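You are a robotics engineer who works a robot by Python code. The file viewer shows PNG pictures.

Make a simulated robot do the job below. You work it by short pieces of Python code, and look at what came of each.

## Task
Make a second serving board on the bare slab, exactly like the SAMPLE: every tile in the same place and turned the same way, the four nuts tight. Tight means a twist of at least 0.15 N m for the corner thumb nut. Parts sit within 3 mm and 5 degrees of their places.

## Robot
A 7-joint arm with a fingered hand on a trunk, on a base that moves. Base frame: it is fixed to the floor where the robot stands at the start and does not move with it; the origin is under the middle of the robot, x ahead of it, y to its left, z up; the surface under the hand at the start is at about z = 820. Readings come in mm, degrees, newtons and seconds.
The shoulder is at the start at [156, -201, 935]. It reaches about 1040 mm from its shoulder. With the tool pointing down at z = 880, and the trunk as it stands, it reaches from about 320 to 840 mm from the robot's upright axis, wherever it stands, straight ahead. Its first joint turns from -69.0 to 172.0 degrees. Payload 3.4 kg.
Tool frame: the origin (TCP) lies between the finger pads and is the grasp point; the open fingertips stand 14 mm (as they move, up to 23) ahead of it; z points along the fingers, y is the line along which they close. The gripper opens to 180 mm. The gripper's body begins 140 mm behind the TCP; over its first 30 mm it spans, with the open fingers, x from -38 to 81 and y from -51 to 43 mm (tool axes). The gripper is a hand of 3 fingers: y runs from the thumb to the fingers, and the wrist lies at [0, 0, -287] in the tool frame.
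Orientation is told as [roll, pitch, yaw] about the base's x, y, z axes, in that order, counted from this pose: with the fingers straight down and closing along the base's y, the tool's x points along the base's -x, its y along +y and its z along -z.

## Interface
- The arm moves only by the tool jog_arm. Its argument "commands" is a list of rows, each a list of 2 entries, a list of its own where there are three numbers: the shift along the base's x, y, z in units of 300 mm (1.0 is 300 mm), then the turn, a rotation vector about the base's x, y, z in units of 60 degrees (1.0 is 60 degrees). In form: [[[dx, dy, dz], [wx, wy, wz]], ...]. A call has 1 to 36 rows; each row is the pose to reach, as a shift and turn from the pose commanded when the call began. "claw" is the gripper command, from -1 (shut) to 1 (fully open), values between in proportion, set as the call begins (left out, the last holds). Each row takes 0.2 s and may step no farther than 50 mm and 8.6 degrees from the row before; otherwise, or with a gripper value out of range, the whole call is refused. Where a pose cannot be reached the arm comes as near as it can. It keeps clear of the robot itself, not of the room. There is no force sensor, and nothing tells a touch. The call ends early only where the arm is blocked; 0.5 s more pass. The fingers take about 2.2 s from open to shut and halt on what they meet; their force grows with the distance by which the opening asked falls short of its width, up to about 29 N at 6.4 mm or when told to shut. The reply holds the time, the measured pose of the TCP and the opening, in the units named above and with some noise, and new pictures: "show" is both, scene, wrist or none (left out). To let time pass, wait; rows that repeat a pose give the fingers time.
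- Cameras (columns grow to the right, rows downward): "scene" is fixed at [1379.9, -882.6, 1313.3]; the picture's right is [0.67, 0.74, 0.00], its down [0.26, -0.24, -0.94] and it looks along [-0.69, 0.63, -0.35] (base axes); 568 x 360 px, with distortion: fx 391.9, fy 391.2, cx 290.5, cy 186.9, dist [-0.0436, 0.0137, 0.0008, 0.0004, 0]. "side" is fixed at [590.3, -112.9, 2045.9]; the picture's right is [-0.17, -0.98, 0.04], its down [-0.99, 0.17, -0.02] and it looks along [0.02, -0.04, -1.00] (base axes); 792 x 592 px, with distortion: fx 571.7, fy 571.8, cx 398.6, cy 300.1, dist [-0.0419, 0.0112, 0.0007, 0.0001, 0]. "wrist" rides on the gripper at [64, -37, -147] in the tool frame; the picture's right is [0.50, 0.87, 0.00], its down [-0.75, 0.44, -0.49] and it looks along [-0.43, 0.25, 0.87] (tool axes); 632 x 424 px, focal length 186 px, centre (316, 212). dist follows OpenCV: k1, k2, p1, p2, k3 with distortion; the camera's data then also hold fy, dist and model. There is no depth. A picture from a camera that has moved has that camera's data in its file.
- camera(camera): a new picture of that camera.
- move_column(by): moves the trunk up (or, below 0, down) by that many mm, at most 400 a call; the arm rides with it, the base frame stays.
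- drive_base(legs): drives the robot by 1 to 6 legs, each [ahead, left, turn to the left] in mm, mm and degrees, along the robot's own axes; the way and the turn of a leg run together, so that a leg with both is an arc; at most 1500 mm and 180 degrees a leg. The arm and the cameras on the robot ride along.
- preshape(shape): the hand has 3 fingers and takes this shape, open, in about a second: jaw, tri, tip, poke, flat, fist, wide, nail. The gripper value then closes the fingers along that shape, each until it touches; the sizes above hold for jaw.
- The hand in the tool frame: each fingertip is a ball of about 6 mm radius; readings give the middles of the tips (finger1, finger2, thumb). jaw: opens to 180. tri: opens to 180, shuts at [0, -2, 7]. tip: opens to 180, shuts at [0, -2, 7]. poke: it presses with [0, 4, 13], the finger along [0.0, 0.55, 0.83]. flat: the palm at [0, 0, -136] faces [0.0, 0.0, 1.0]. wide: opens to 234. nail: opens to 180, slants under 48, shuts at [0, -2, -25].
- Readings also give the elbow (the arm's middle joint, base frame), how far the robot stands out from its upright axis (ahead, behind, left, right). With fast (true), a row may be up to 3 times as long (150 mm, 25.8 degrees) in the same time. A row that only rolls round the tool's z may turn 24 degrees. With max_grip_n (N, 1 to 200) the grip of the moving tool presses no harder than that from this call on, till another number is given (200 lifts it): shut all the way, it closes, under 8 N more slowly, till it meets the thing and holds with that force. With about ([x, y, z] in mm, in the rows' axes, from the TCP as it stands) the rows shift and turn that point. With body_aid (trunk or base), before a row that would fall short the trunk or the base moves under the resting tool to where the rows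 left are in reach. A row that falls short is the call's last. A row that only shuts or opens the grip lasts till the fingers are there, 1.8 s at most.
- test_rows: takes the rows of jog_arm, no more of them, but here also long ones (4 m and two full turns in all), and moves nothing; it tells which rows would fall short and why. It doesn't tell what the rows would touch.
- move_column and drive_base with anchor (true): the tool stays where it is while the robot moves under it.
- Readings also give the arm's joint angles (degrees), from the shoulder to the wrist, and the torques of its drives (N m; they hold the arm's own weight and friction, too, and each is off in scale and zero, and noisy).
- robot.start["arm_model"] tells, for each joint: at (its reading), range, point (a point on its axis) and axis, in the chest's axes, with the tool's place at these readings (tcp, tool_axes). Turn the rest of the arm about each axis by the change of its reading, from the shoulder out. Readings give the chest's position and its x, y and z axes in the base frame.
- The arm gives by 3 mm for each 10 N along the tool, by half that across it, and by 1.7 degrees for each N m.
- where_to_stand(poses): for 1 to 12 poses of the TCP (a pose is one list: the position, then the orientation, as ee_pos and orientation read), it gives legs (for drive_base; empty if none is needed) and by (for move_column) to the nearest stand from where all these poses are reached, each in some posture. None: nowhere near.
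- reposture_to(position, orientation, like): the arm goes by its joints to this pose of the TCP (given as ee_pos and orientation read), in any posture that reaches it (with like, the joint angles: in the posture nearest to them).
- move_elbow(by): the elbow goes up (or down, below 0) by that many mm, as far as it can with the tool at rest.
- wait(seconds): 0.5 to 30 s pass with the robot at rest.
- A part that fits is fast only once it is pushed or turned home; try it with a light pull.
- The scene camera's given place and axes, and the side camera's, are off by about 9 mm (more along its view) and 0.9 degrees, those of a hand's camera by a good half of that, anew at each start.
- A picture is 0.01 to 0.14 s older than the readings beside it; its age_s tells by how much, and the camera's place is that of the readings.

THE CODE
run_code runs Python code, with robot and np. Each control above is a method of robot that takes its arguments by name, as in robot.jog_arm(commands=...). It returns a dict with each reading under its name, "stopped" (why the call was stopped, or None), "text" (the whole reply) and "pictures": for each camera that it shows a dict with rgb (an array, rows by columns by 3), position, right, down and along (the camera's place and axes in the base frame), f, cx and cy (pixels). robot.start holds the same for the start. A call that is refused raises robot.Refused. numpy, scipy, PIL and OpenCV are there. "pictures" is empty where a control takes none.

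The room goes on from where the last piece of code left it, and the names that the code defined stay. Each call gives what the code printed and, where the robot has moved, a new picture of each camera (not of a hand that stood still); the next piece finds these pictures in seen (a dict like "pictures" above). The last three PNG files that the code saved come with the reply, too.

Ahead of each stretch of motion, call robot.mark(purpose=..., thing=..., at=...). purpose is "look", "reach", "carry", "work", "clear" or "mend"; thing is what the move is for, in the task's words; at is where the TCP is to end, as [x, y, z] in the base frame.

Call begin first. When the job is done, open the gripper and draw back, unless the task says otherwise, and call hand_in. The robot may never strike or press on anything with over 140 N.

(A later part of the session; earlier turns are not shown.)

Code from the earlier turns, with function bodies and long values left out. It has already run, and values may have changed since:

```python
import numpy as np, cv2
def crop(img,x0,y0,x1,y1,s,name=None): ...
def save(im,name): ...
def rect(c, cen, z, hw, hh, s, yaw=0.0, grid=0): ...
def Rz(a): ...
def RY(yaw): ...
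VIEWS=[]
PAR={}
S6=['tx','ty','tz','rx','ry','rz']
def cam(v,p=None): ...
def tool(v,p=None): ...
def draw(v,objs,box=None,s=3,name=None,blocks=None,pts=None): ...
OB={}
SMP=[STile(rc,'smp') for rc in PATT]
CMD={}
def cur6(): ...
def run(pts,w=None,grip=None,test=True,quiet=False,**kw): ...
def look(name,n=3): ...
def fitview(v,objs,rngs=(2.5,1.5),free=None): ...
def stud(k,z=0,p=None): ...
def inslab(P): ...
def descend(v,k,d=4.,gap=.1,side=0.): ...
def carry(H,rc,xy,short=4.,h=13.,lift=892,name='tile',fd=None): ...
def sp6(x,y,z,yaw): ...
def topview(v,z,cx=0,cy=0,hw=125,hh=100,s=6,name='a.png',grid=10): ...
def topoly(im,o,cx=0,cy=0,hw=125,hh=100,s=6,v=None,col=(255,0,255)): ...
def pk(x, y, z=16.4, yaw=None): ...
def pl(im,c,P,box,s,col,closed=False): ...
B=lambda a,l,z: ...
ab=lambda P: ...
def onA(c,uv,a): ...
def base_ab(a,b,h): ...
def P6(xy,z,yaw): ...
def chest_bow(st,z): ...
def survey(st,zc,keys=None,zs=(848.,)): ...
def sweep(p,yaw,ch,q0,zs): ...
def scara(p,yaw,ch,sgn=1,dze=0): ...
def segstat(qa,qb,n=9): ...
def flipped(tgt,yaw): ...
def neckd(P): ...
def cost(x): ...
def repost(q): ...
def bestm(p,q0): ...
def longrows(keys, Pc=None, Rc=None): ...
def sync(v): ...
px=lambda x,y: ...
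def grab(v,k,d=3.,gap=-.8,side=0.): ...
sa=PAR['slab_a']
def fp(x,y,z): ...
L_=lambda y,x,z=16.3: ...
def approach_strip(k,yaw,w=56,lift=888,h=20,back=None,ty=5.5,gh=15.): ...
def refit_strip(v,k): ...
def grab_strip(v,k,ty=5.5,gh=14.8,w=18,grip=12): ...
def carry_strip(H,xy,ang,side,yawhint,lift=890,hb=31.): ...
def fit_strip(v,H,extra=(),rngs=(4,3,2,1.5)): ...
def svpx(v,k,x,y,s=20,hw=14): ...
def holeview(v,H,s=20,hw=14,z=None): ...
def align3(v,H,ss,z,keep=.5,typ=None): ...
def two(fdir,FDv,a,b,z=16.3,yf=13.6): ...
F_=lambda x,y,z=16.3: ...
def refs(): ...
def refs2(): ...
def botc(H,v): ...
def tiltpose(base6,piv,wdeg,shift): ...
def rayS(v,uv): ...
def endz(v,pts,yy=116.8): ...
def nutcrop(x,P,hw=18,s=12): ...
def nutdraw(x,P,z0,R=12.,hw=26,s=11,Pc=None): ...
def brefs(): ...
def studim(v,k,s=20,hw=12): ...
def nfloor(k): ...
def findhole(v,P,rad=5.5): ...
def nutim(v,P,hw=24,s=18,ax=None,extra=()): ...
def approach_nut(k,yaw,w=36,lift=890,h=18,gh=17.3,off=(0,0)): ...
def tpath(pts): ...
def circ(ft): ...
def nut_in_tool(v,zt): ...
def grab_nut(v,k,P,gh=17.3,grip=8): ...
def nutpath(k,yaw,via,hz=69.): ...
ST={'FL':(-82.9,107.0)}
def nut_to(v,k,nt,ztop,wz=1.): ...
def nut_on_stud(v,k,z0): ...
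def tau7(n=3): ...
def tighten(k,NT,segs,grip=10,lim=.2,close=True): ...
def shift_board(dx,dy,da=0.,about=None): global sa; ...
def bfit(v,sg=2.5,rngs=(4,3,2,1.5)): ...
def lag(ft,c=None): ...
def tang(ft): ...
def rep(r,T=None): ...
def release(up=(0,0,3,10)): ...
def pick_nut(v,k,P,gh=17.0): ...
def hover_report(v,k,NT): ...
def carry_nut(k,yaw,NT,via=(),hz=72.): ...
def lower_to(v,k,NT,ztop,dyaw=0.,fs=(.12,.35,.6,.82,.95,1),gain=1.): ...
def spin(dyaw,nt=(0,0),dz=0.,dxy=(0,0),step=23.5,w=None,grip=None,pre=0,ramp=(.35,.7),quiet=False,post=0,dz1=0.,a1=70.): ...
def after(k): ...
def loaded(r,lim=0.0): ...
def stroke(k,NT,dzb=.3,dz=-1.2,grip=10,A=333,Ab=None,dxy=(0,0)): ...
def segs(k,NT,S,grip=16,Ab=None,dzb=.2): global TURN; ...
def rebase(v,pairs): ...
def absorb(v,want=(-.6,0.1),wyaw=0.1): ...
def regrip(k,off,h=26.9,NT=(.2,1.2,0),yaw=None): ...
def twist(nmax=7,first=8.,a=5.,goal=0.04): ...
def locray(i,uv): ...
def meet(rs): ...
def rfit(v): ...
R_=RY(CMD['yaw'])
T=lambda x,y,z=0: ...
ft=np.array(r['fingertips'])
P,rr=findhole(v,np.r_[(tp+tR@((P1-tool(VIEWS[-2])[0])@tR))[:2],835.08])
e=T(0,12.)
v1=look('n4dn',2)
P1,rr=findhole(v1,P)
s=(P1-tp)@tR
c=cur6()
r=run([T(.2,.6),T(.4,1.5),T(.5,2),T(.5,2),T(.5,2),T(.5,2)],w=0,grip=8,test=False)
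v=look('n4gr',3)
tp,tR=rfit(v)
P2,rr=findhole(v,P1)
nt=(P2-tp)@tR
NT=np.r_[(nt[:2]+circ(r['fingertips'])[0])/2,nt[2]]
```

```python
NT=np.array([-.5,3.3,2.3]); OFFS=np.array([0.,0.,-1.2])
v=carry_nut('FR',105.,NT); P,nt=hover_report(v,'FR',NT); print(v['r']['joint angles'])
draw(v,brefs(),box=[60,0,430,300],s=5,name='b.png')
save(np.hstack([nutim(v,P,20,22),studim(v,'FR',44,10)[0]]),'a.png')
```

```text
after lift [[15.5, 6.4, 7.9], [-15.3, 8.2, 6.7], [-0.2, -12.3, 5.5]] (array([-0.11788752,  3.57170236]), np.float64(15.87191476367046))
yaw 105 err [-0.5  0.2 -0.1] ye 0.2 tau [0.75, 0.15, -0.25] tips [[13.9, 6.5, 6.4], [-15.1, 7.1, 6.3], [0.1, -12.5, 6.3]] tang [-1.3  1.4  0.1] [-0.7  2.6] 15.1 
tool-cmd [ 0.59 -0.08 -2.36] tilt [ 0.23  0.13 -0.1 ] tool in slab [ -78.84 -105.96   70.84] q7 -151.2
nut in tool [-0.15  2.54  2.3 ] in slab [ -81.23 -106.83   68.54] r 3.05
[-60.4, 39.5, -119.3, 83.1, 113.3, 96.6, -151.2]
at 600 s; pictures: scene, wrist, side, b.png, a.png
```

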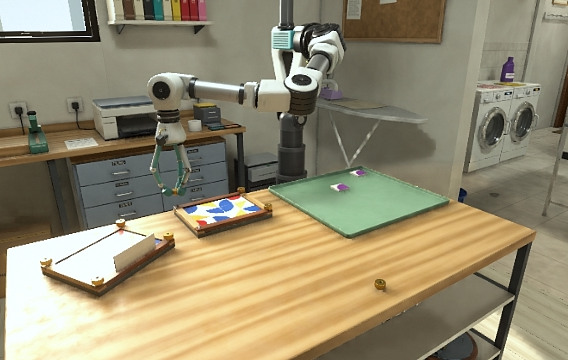

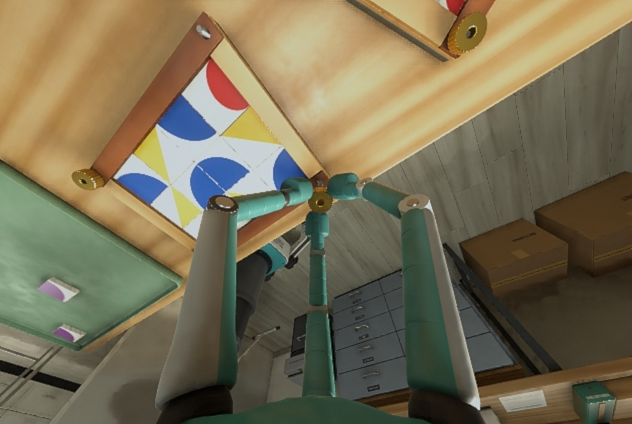

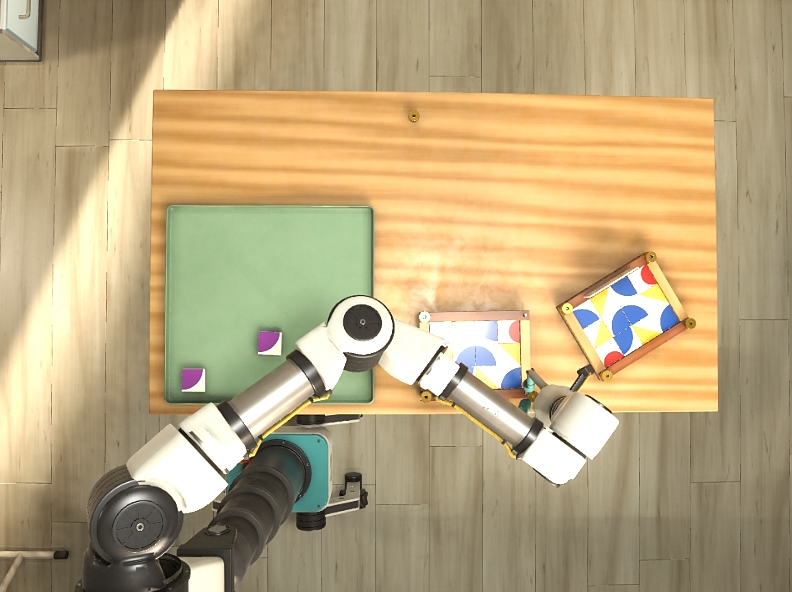

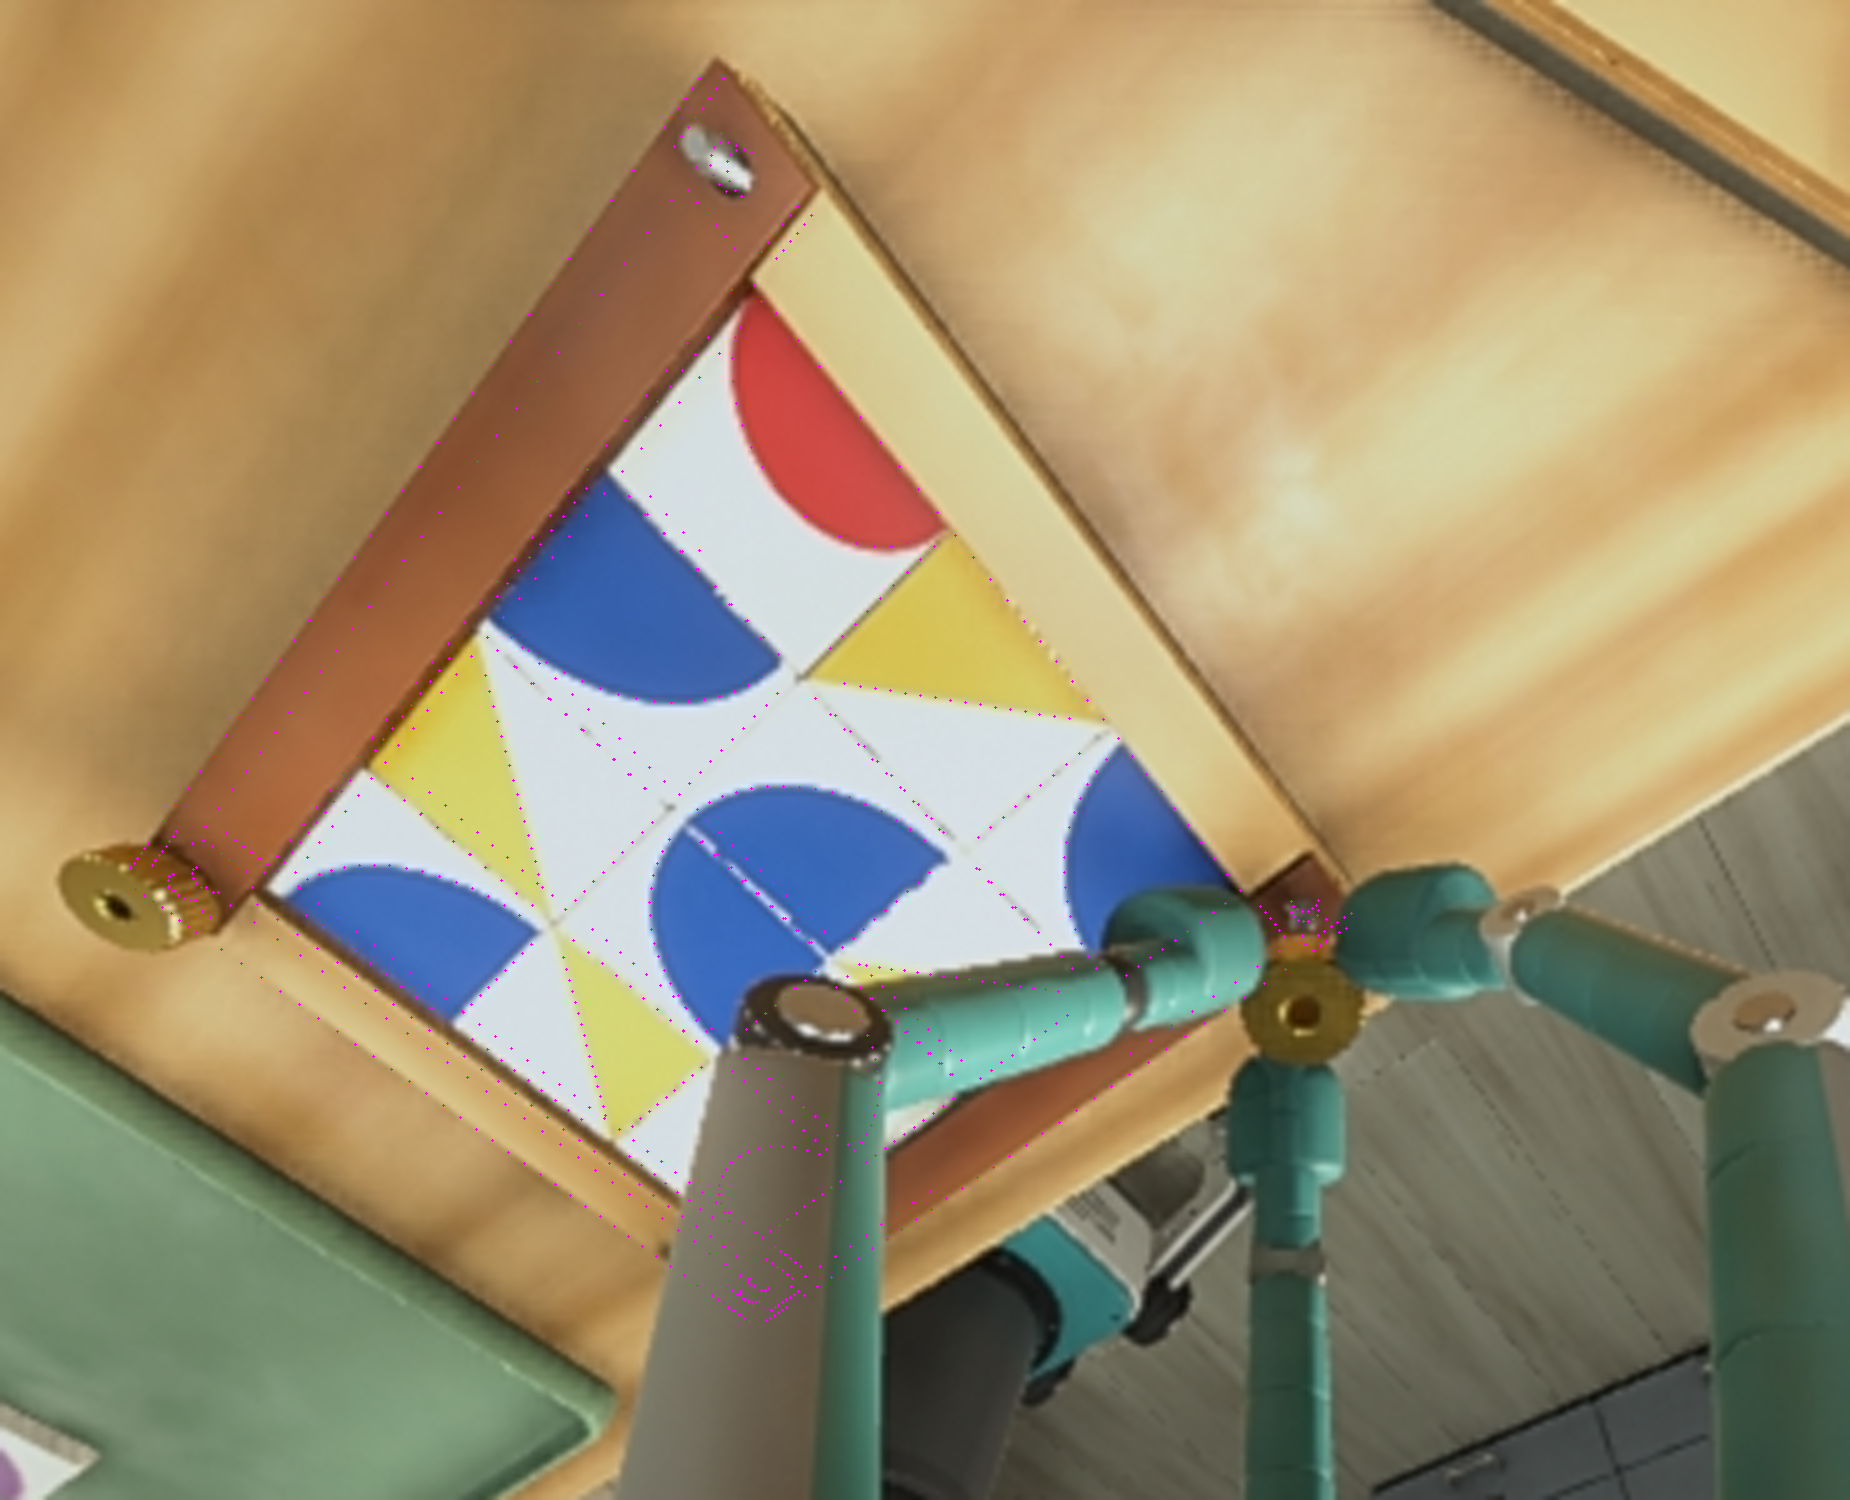

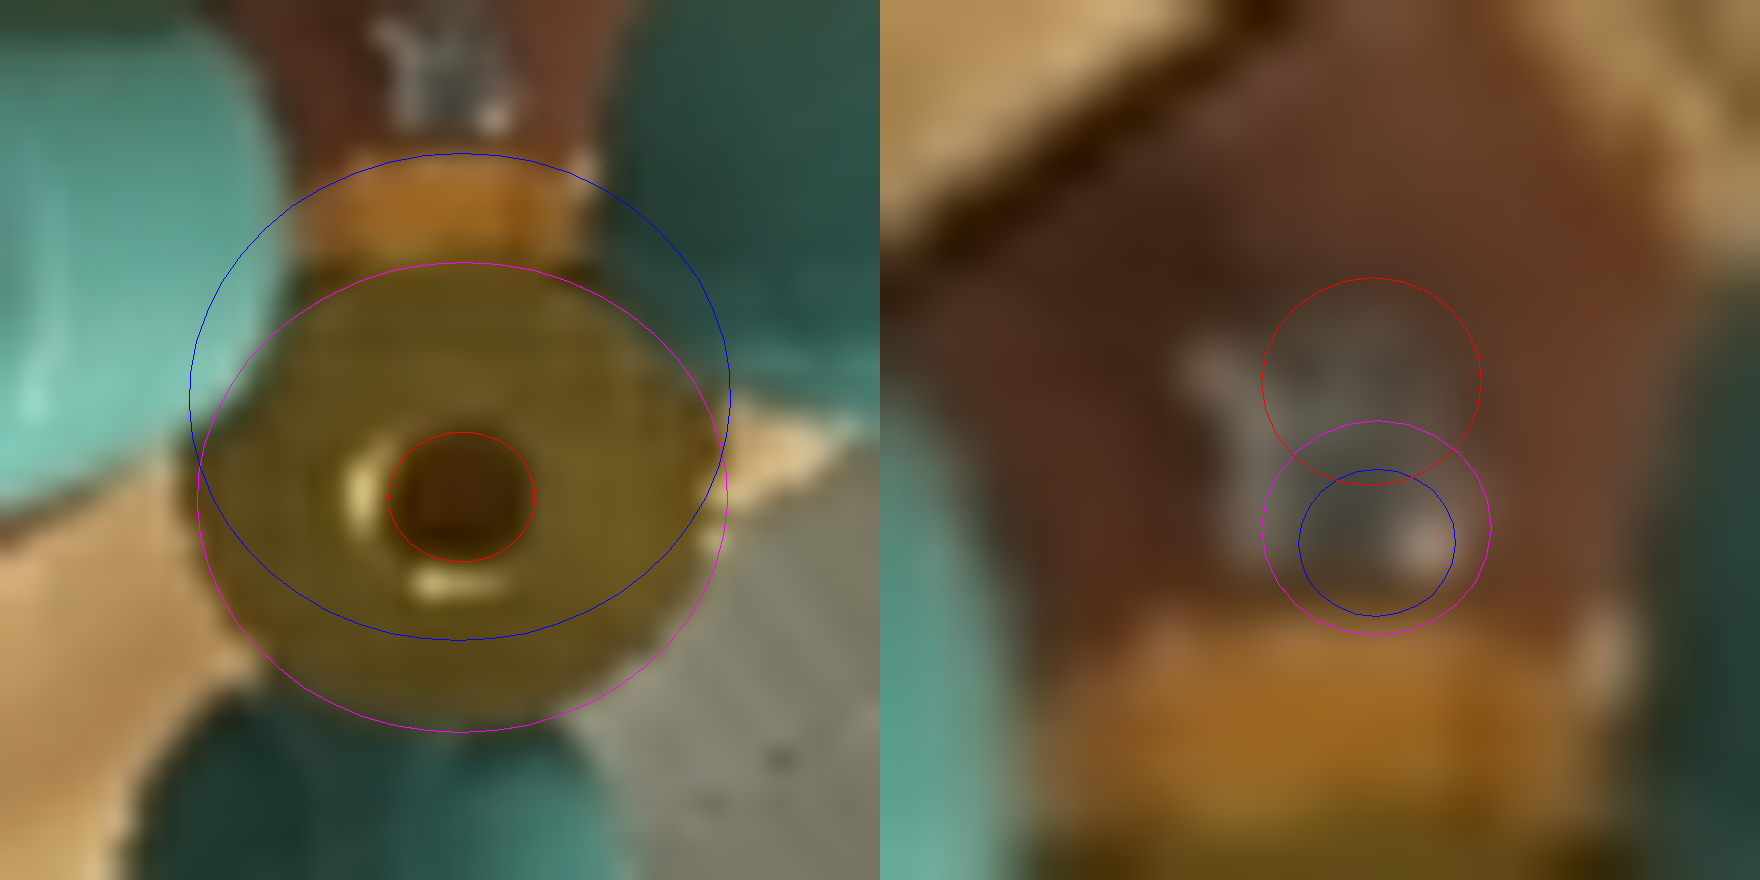

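```python
ST['FR']=(-82.15,-106.15); NT=np.array([-.2,2.3,2.3])
p=CMD['p']; keys=[[p[0],p[1],p[2]-dz,105+a] for dz,a in[(15,7),(30,13),(44,0)]+[(44,-x) for x in range(30,320,30)]+[(44,-316)]]
t=robot.test_rows(commands=longrows(keys))['text']; print(t[:300]); assert 'every row' in t
v,P,nt=lower_to(v,'FR',NT,41.,dyaw=13); print(v['r']['joint angles'])
save(nutim(v,P,24,22),'a.png')
```

```text
every row is in reach
fingertips at the last pose, as now bent (base frame): [[380.0, -398.0, 856.0], [356.0, -383.0, 856.0], [379.0, -373.0, 856.0]]
shift [ -1.12   0.54 -27.54]
yaw 118 err [-0.1  0.3 -0.8] ye -0.1 tau [0.76, 0.1, -0.2] tips [[13.9, 7.1, 6.1], [-15.1, 7.1, 6.3], [0.1, -12.5, 6.3]] tang [-0.8  1.4  0.1] [-0.6  2.7] 15.2 
tool-cmd [ 0.22  0.72 -1.53] tilt [ 0.42  0.15 -0.28] tool in slab [ -80.67 -104.22   44.13] q7 -163.4
nut in tool [-0.29  2.32  2.3 ] in slab [ -82.72 -105.34   41.83] r 2.99
[-58.2, 38.6, -119.3, 81.6, 114.9, 94.5, -163.4]
at 602 s; pictures: scene, wrist, side, a.png
```

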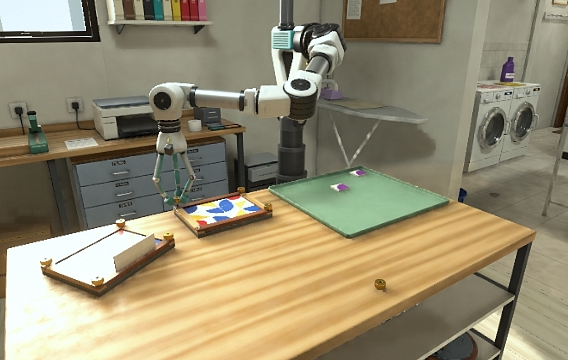

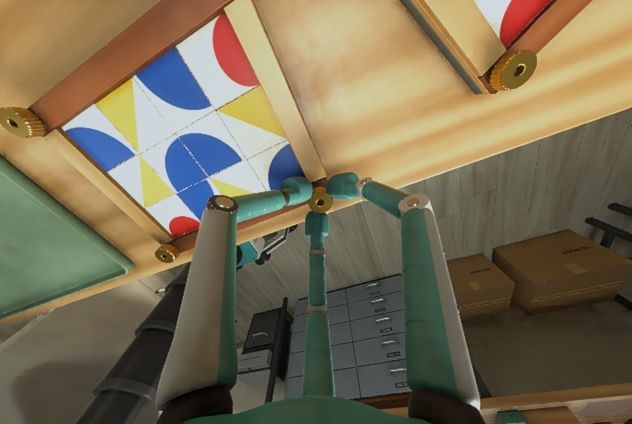

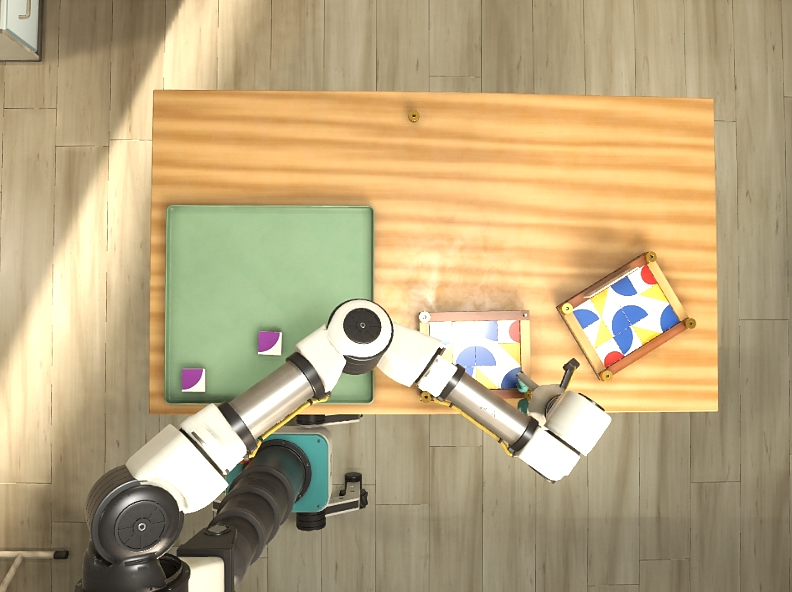

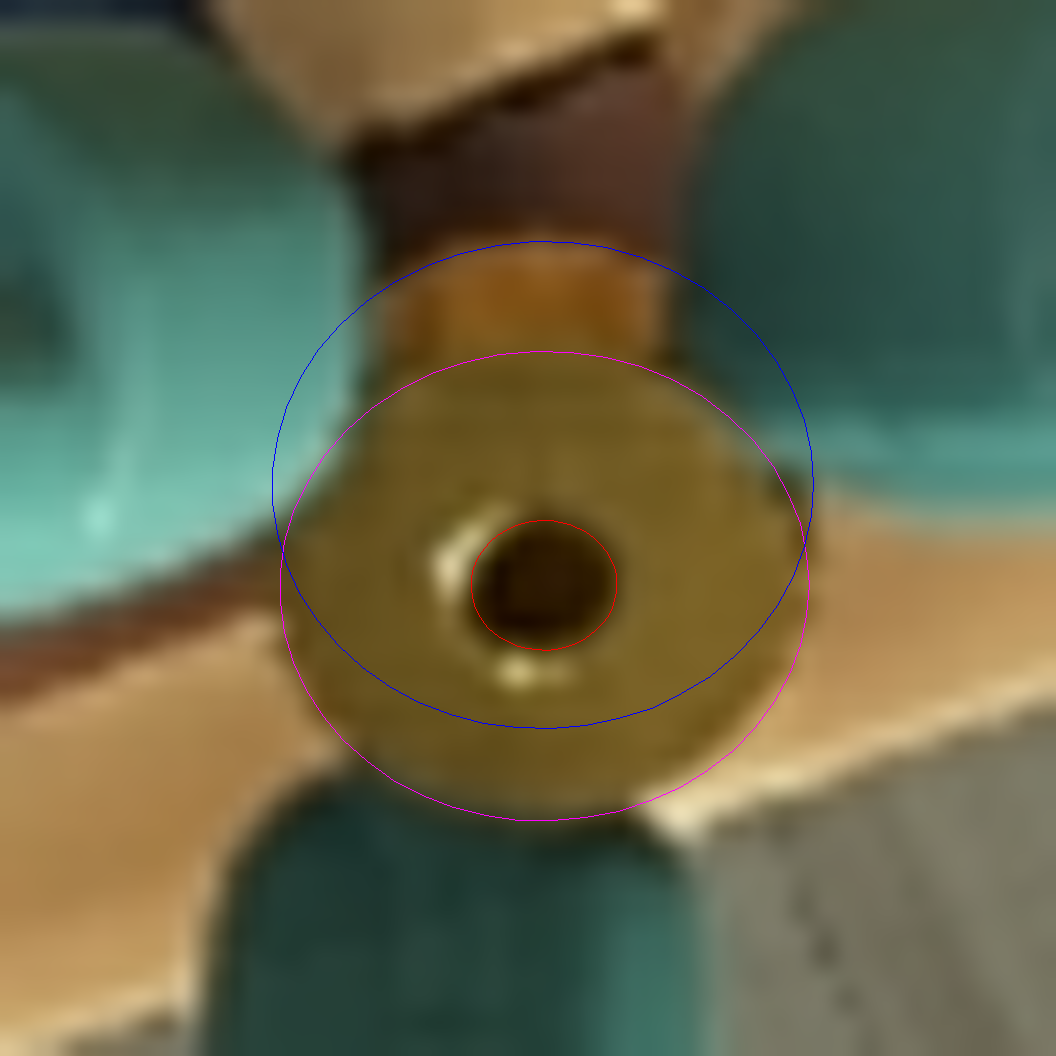

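```python
robot.mark(purpose='work',thing='nut',at=[float(x) for x in stud('FR',27.)])
v,P,nt=lower_to(v,'FR',NT,34.6,dyaw=-12,fs=(.17,.36,.55,.72,.88,1),gain=.85); print(v['r']['joint torques'])
save(nutim(v,P,24,22),'a.png')
```

```text
shift [ 0.42 -0.64 -7.23]
yaw 106 err [0.6 0.6 2.1] ye 0.1 tau [0.79, 0.13, -0.21] tips [[15.2, 5.9, 5.5], [-15.1, 7.1, 6.3], [0.1, -12.5, 6.3]] tang [-2.5  1.4  0.1] [-0.1  3. ] 15.6 
tool-cmd [ 0.66 -0.26 -1.84] tilt [0.46 0.07 0.01] tool in slab [ -79.45 -106.19   36.59] q7 -151.1
nut in tool [-0.07  2.21  2.3 ] in slab [ -81.5  -107.03   34.29] r 3.00
[-34.45, 4.12, -7.55, 5.48, 0.79, 0.13, -0.21]
at 603 s; pictures: scene, wrist, side, a.png
```

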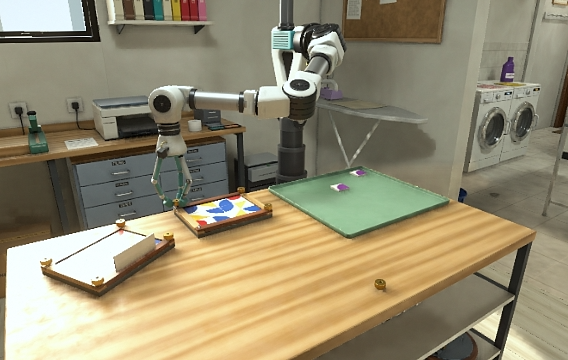

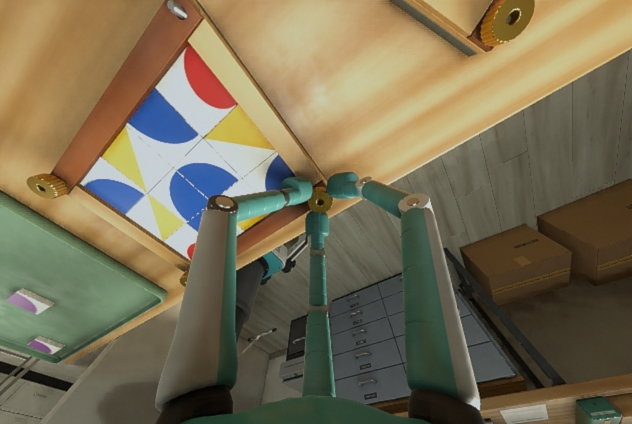

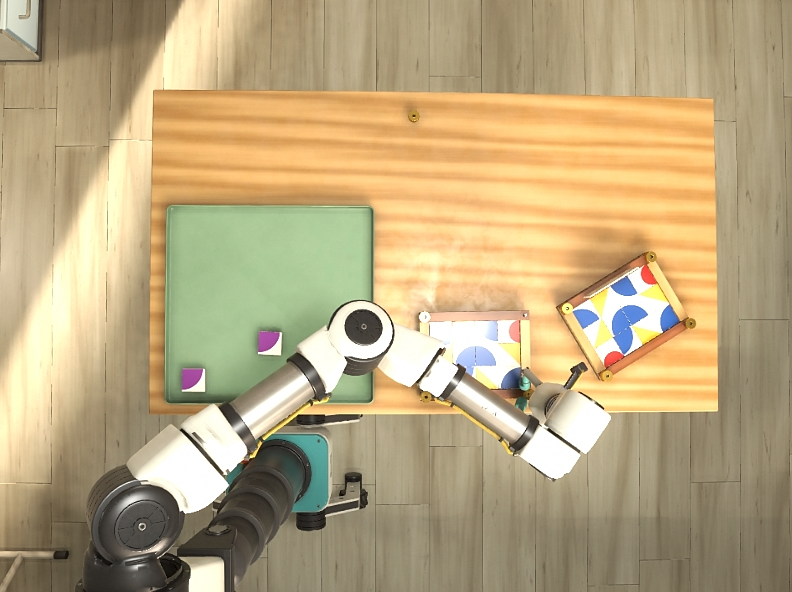

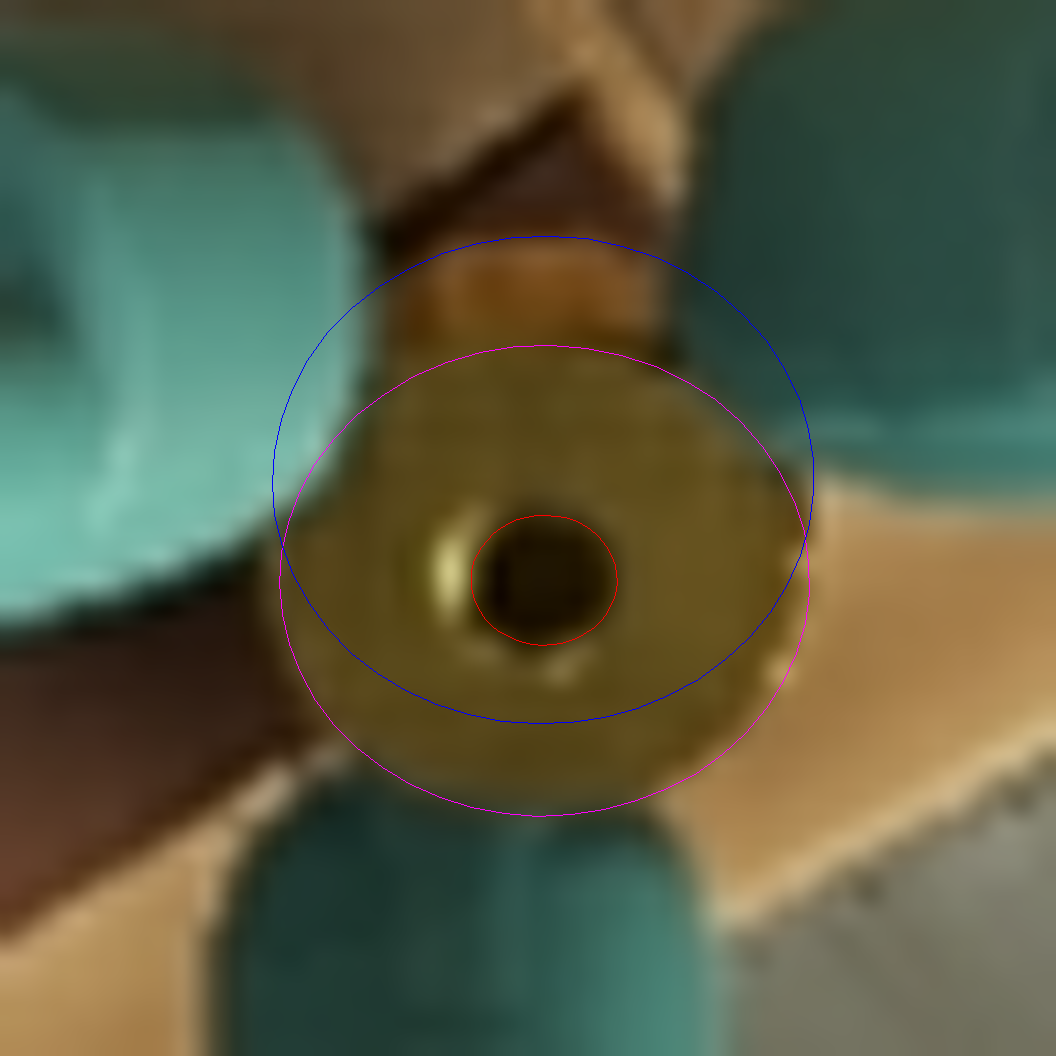

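```python
for x in VIEWS[-3:]:
    print(x['name'],x['r']['joint torques'],np.round(np.array(x['r']['ee_pos'])-x['cmd'][:3],1),[round(PAR[x['name']+'_'+s],2) for s in S6])
    bl,sd=fitview(x,brefs()+SMP+[OB['P1'],OB['P2']],(2,1.5)); tp,tR=tool(x); print('   all refs',(tp-x['cmd'][:3]).round(2),inslab(tp+tR@NT).round(2))
    bfit(x)
print([np.round(np.array(robot.wait(seconds=.5)['ee_pos'])-CMD['p'],1) for _ in range(3)])
```

```text
NFR201 [-34.17, 3.99, -7.48, 5.73, 0.75, 0.15, -0.25] [-0.5  0.2 -0.1] [np.float64(0.52), np.float64(1.03), np.float64(-2.35), np.float64(0.23), np.float64(0.04), np.float64(-0.16)]
   all refs [ 0.61 -0.15 -2.29] [ -81.   -106.76   68.61]
NFR202 [-33.12, 5.03, -7.99, 5.47, 0.76, 0.1, -0.2] [-0.1  0.3 -0.8] [np.float64(-0.32), np.float64(1.02), np.float64(-1.46), np.float64(0.15), np.float64(0.07), np.float64(-0.14)]
   all refs [ 0.25  0.79 -1.59] [ -82.63 -105.33   41.76]
NFR203 [-34.45, 4.12, -7.55, 5.48, 0.79, 0.13, -0.21] [0.6 0.6 2.1] [np.float64(0.4), np.float64(0.33), np.float64(-3.61), np.float64(0.1), np.float64(0.01), np.float64(-0.02)]
   all refs [ 0.66 -0.29 -1.95] [ -81.63 -106.99   34.18]
[array([0.7, 0.7, 2. ]), array([0.7, 0.7, 2. ]), array([0.7, 0.7, 2. ])]
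at 605 s; pictures: scene, wrist, side
```

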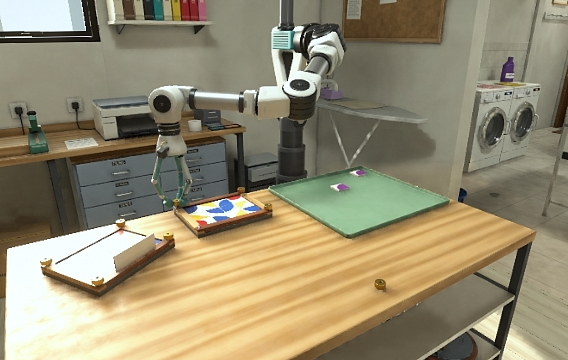

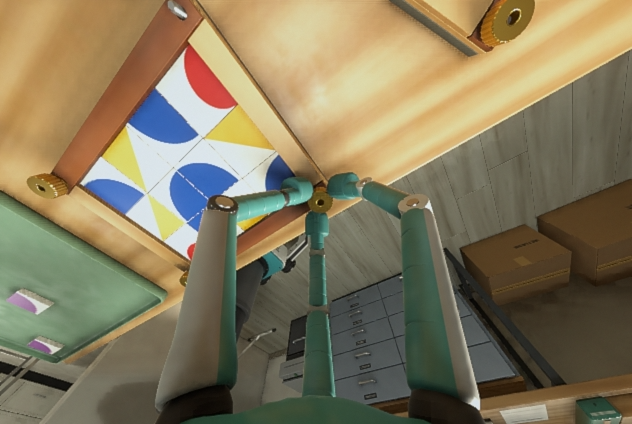

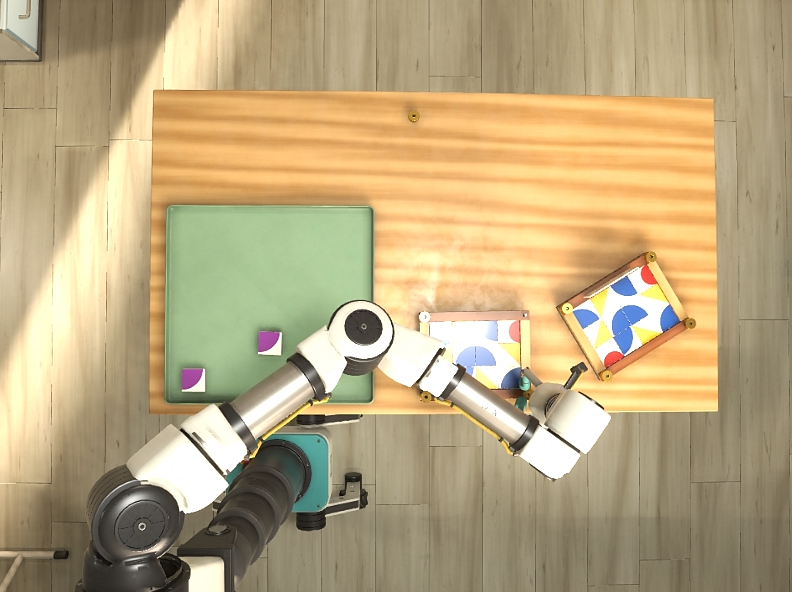

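```python
d=(Rz(sa)@[-.5,.5,0])[:2]
r=spin(-317,NT,dz1=-4.8,dz=-1.1,a1=75,step=21,dxy=d); print(r['joint torques'])
v,Q=after('FR'); save(nutim(v,Q,24,22),'a.png'); TURN=317+12
```

```text
t 609 q7 164 yaw -211 err [-1.1 -0.7  0. ] ye 0.0 tau [0.24, 0.25, -0.15] tips [[14.3, 6.8, 7.4], [-15.0, 6.2, 5.7], [0.1, -12.5, 6.3]] tang [-1.3  2.1  0.1] [-0.3  2.6] 15.2 
[-32.07, 4.54, -6.86, 5.21, 0.24, 0.25, -0.15]
tool-cmd [ 0.57  0.04 -1.21] tool [ -81.2  -104.13   31.32] nut top [ -82.13 -106.32   30.66] in tool [-0.02  2.38  0.64]
at 609 s; pictures: scene, wrist, side, a.png
```

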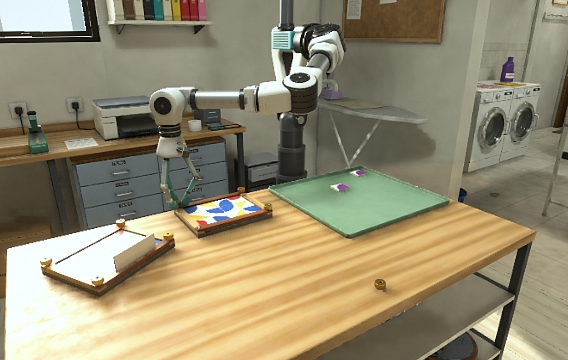

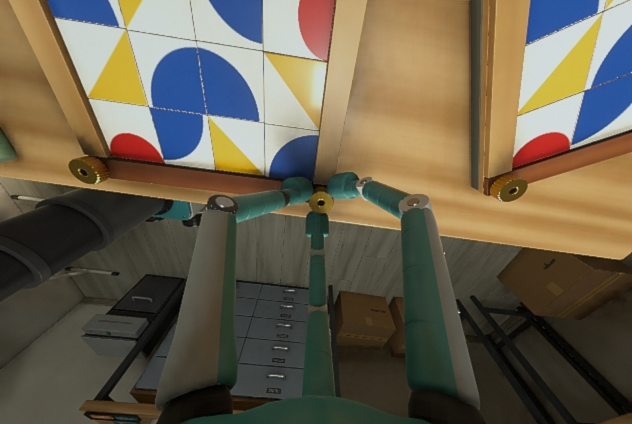

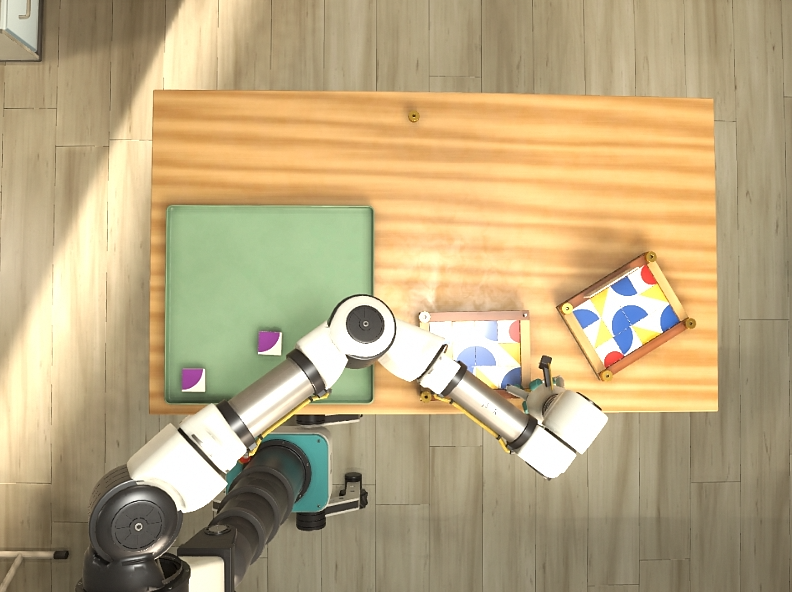

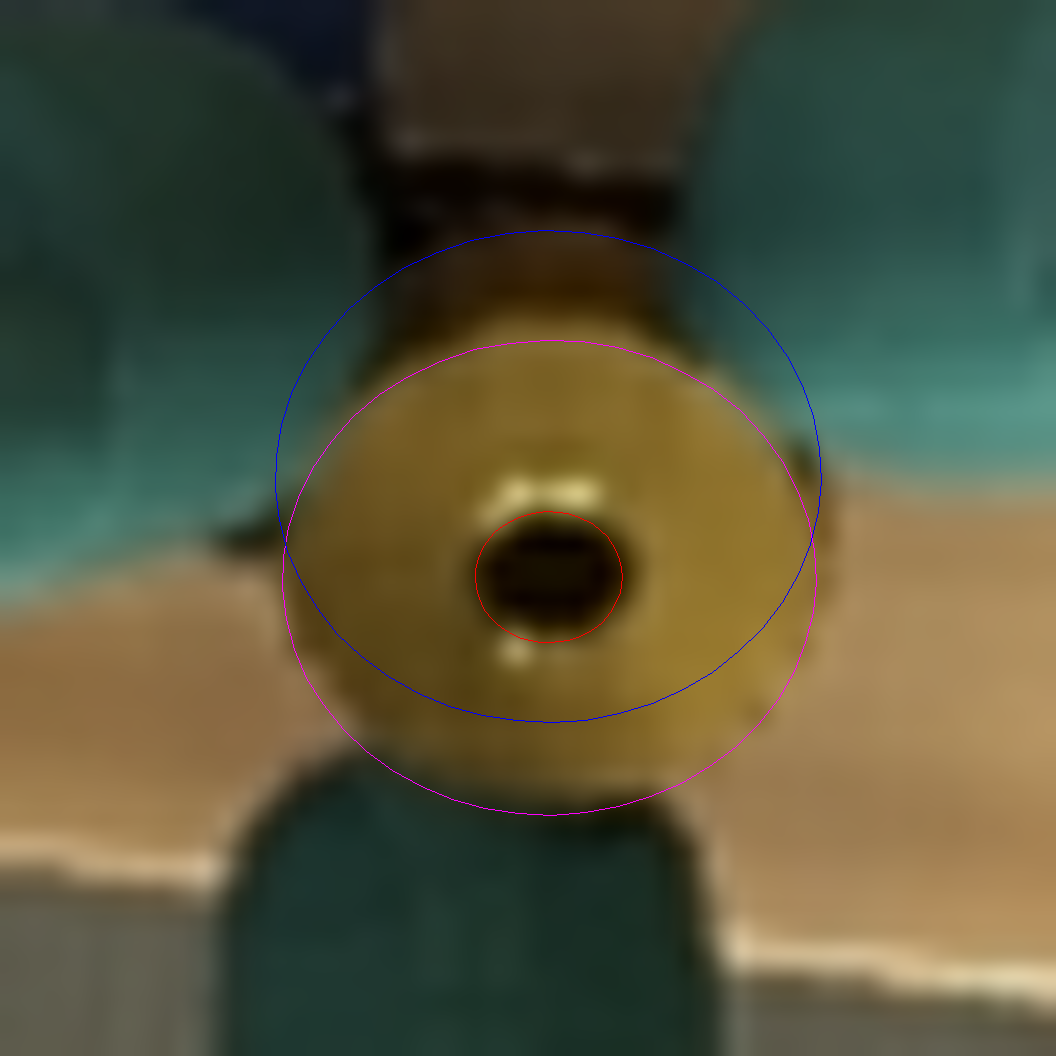

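```python
def loaded(r,lim=-.03): return r['joint torques'][6]>lim or tang(r['fingertips'])[:2].mean()<-1.8
NT=np.array([0.,1.8,1.]); ims=[]
for i in range(3):
    A=331 if i else 332
    r,v,Q=stroke('FR',NT,dzb=-.3 if i==0 else 0.,dz=-.97,A=A,Ab=331); TURN+=A; ims.append(nutim(v,Q,15,20))
    if loaded(r): print('loaded'); break
print(TURN); save(np.hstack(ims),'a.png')
```

```text
t 619 q7 165 yaw -212 err [-0.8 -1.8 -0.3] ye 0.0 tau [0.8, 0.5, -0.17] tips [[14.4, 8.2, 6.6], [-13.8, 8.3, 6.2], [0.3, -13.7, 5.0]] tang [-0.1 -0.3  0.3] [0.3 1.8] 15.5 
tool-cmd [-0.36 -0.4  -1.88] tool [ -82.02 -104.72   29.38] nut top [ -82.12 -106.39   29.95] in tool [ 0.57  1.56 -0.58]
t 628 q7 165 yaw -212 err [-0.8  0.2 -0.7] ye 0.1 tau [0.59, 0.26, -0.14] tips [[14.1, 8.1, 7.0], [-14.7, 8.4, 6.2], [-0.5, -12.8, 5.8]] tang [-0.   0.1 -0.5] [-0.4  2.7] 15.5 
tool-cmd [ 0.13  0.34 -1.85] tool [ -81.65 -103.91   28.44] nut top [ -82.14 -106.23   28.8 ] in tool [ 0.47  2.32 -0.37]
t 639 q7 166 yaw -212 err [-1.4  0.1  1. ] ye 0.1 tau [0.76, 0.02, -0.22] tips [[14.9, 8.9, 7.0], [-14.0, 8.1, 6.6], [0.1, -14.1, 6.1]] tang [ 0.3 -0.   0.1] [0.6 1.8] 15.9 
tool-cmd [-0.16 -0.03 -1.3 ] tool [ -81.88 -104.33   28.02] nut top [ -82.11 -106.43   28.09] in tool [ 0.62  2.02 -0.08]
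1323
at 639 s; pictures: scene, wrist, side, a.png
```

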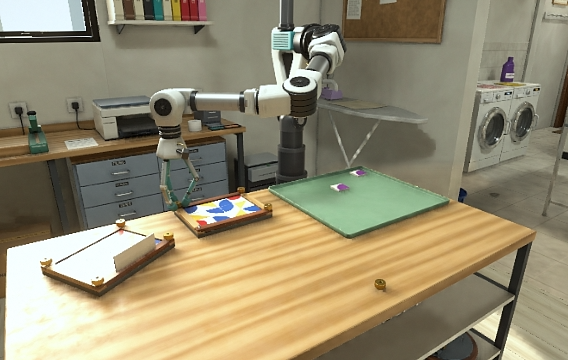

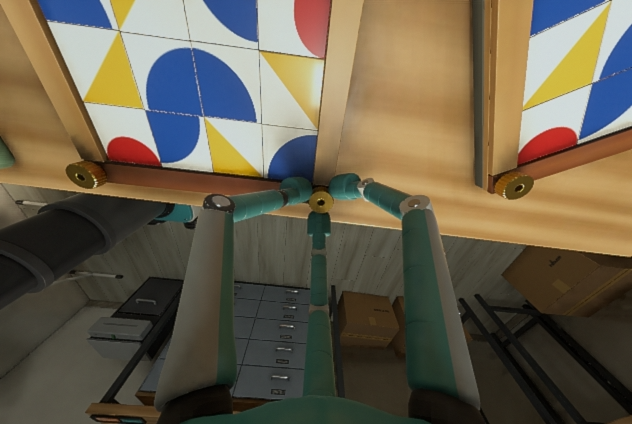

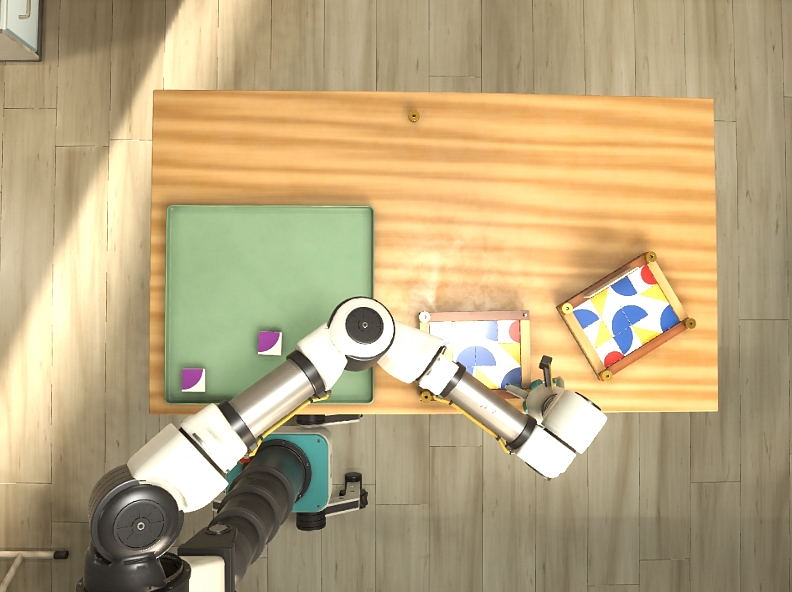

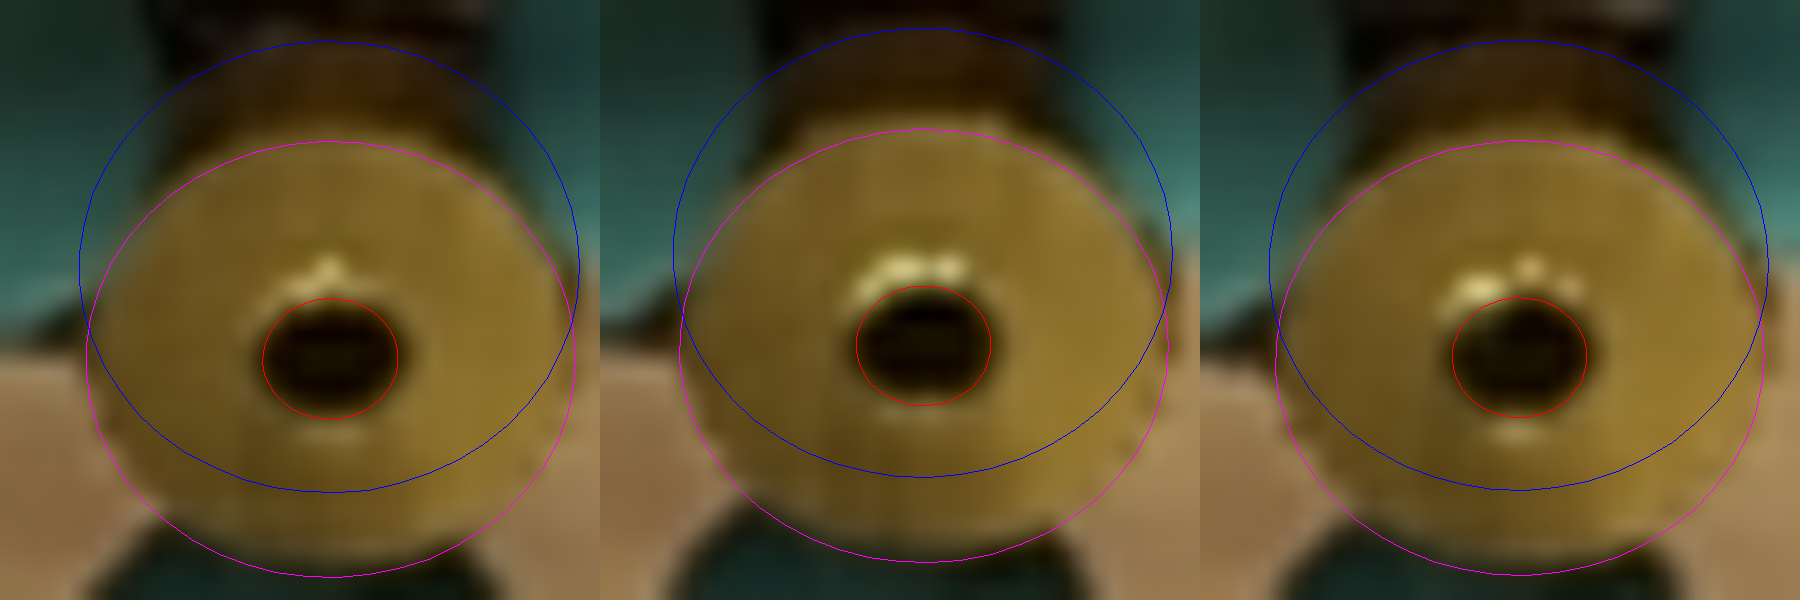

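```python
def segs(k,NT,S,grip=24,Ab=None,dzb=.2,pitch=.6):
    global TURN
    if Ab: spin(Ab,NT,w=33,pre=1,dz=dzb,quiet=True)
    for i,a in enumerate(S):
        first=i==0 and Ab
        r=spin(-a,NT,w=10 if first else None,grip=grip if first else None,pre=3 if first else 0,dz=-a/333*pitch,ramp=(.5,)); TURN+=a
        if loaded(r,-.06): print('loaded at',TURN); return True
    return False
NT=np.array([.2,1.7,1.])
ld=segs('FR',NT,[110,30,30,24,24,23,23,23,22,22],Ab=331,dzb=-.45)
v,Q=after('FR'); crop(v['rgb'],270,160,370,250,12,'a.png');
```

```text
t 646 q7 -54 yaw 9 err [-1.  -0.4 -0. ] ye -0.1 tau [-0.11, -0.06, -0.13] tips [[14.1, 7.4, 6.6], [-13.6, 7.3, 5.8], [0.1, -13.0, 4.9]] tang [-0.6  0.5  0.1] [0.3 1.9] 14.9 
t 648 q7 -25 yaw -21 err [-2.4  0.4 -0.2] ye -0.1 tau [0.76, 0.73, -0.2] tips [[9.4, 12.1, 5.7], [-16.1, 0.7, 5.8], [-0.1, -11.7, 5.2]] tang [ 5.8  7.4 -0.1] [-1.7  2.7] 14.5 
t 649 q7 5 yaw -51 err [ 1.1 -3.6  1.8] ye 0.2 tau [-1.87, 0.96, -0.04] tips [[0.2, -13.8, 0.4], [-11.6, 6.2, 7.4], [0.4, 4.1, 1.0]] tang [-12.1   0.4   0.4] [-7.3 -4.8] 11.8 
loaded at 1493
tool-cmd [ 5.51 -5.93  0.59] tool [ -76.89 -112.34   29.16] nut top [ -82.28 -107.04   42.5 ] in tool [  7.48   0.4  -13.39]
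at 649 s; pictures: scene, wrist, side, a.png
```

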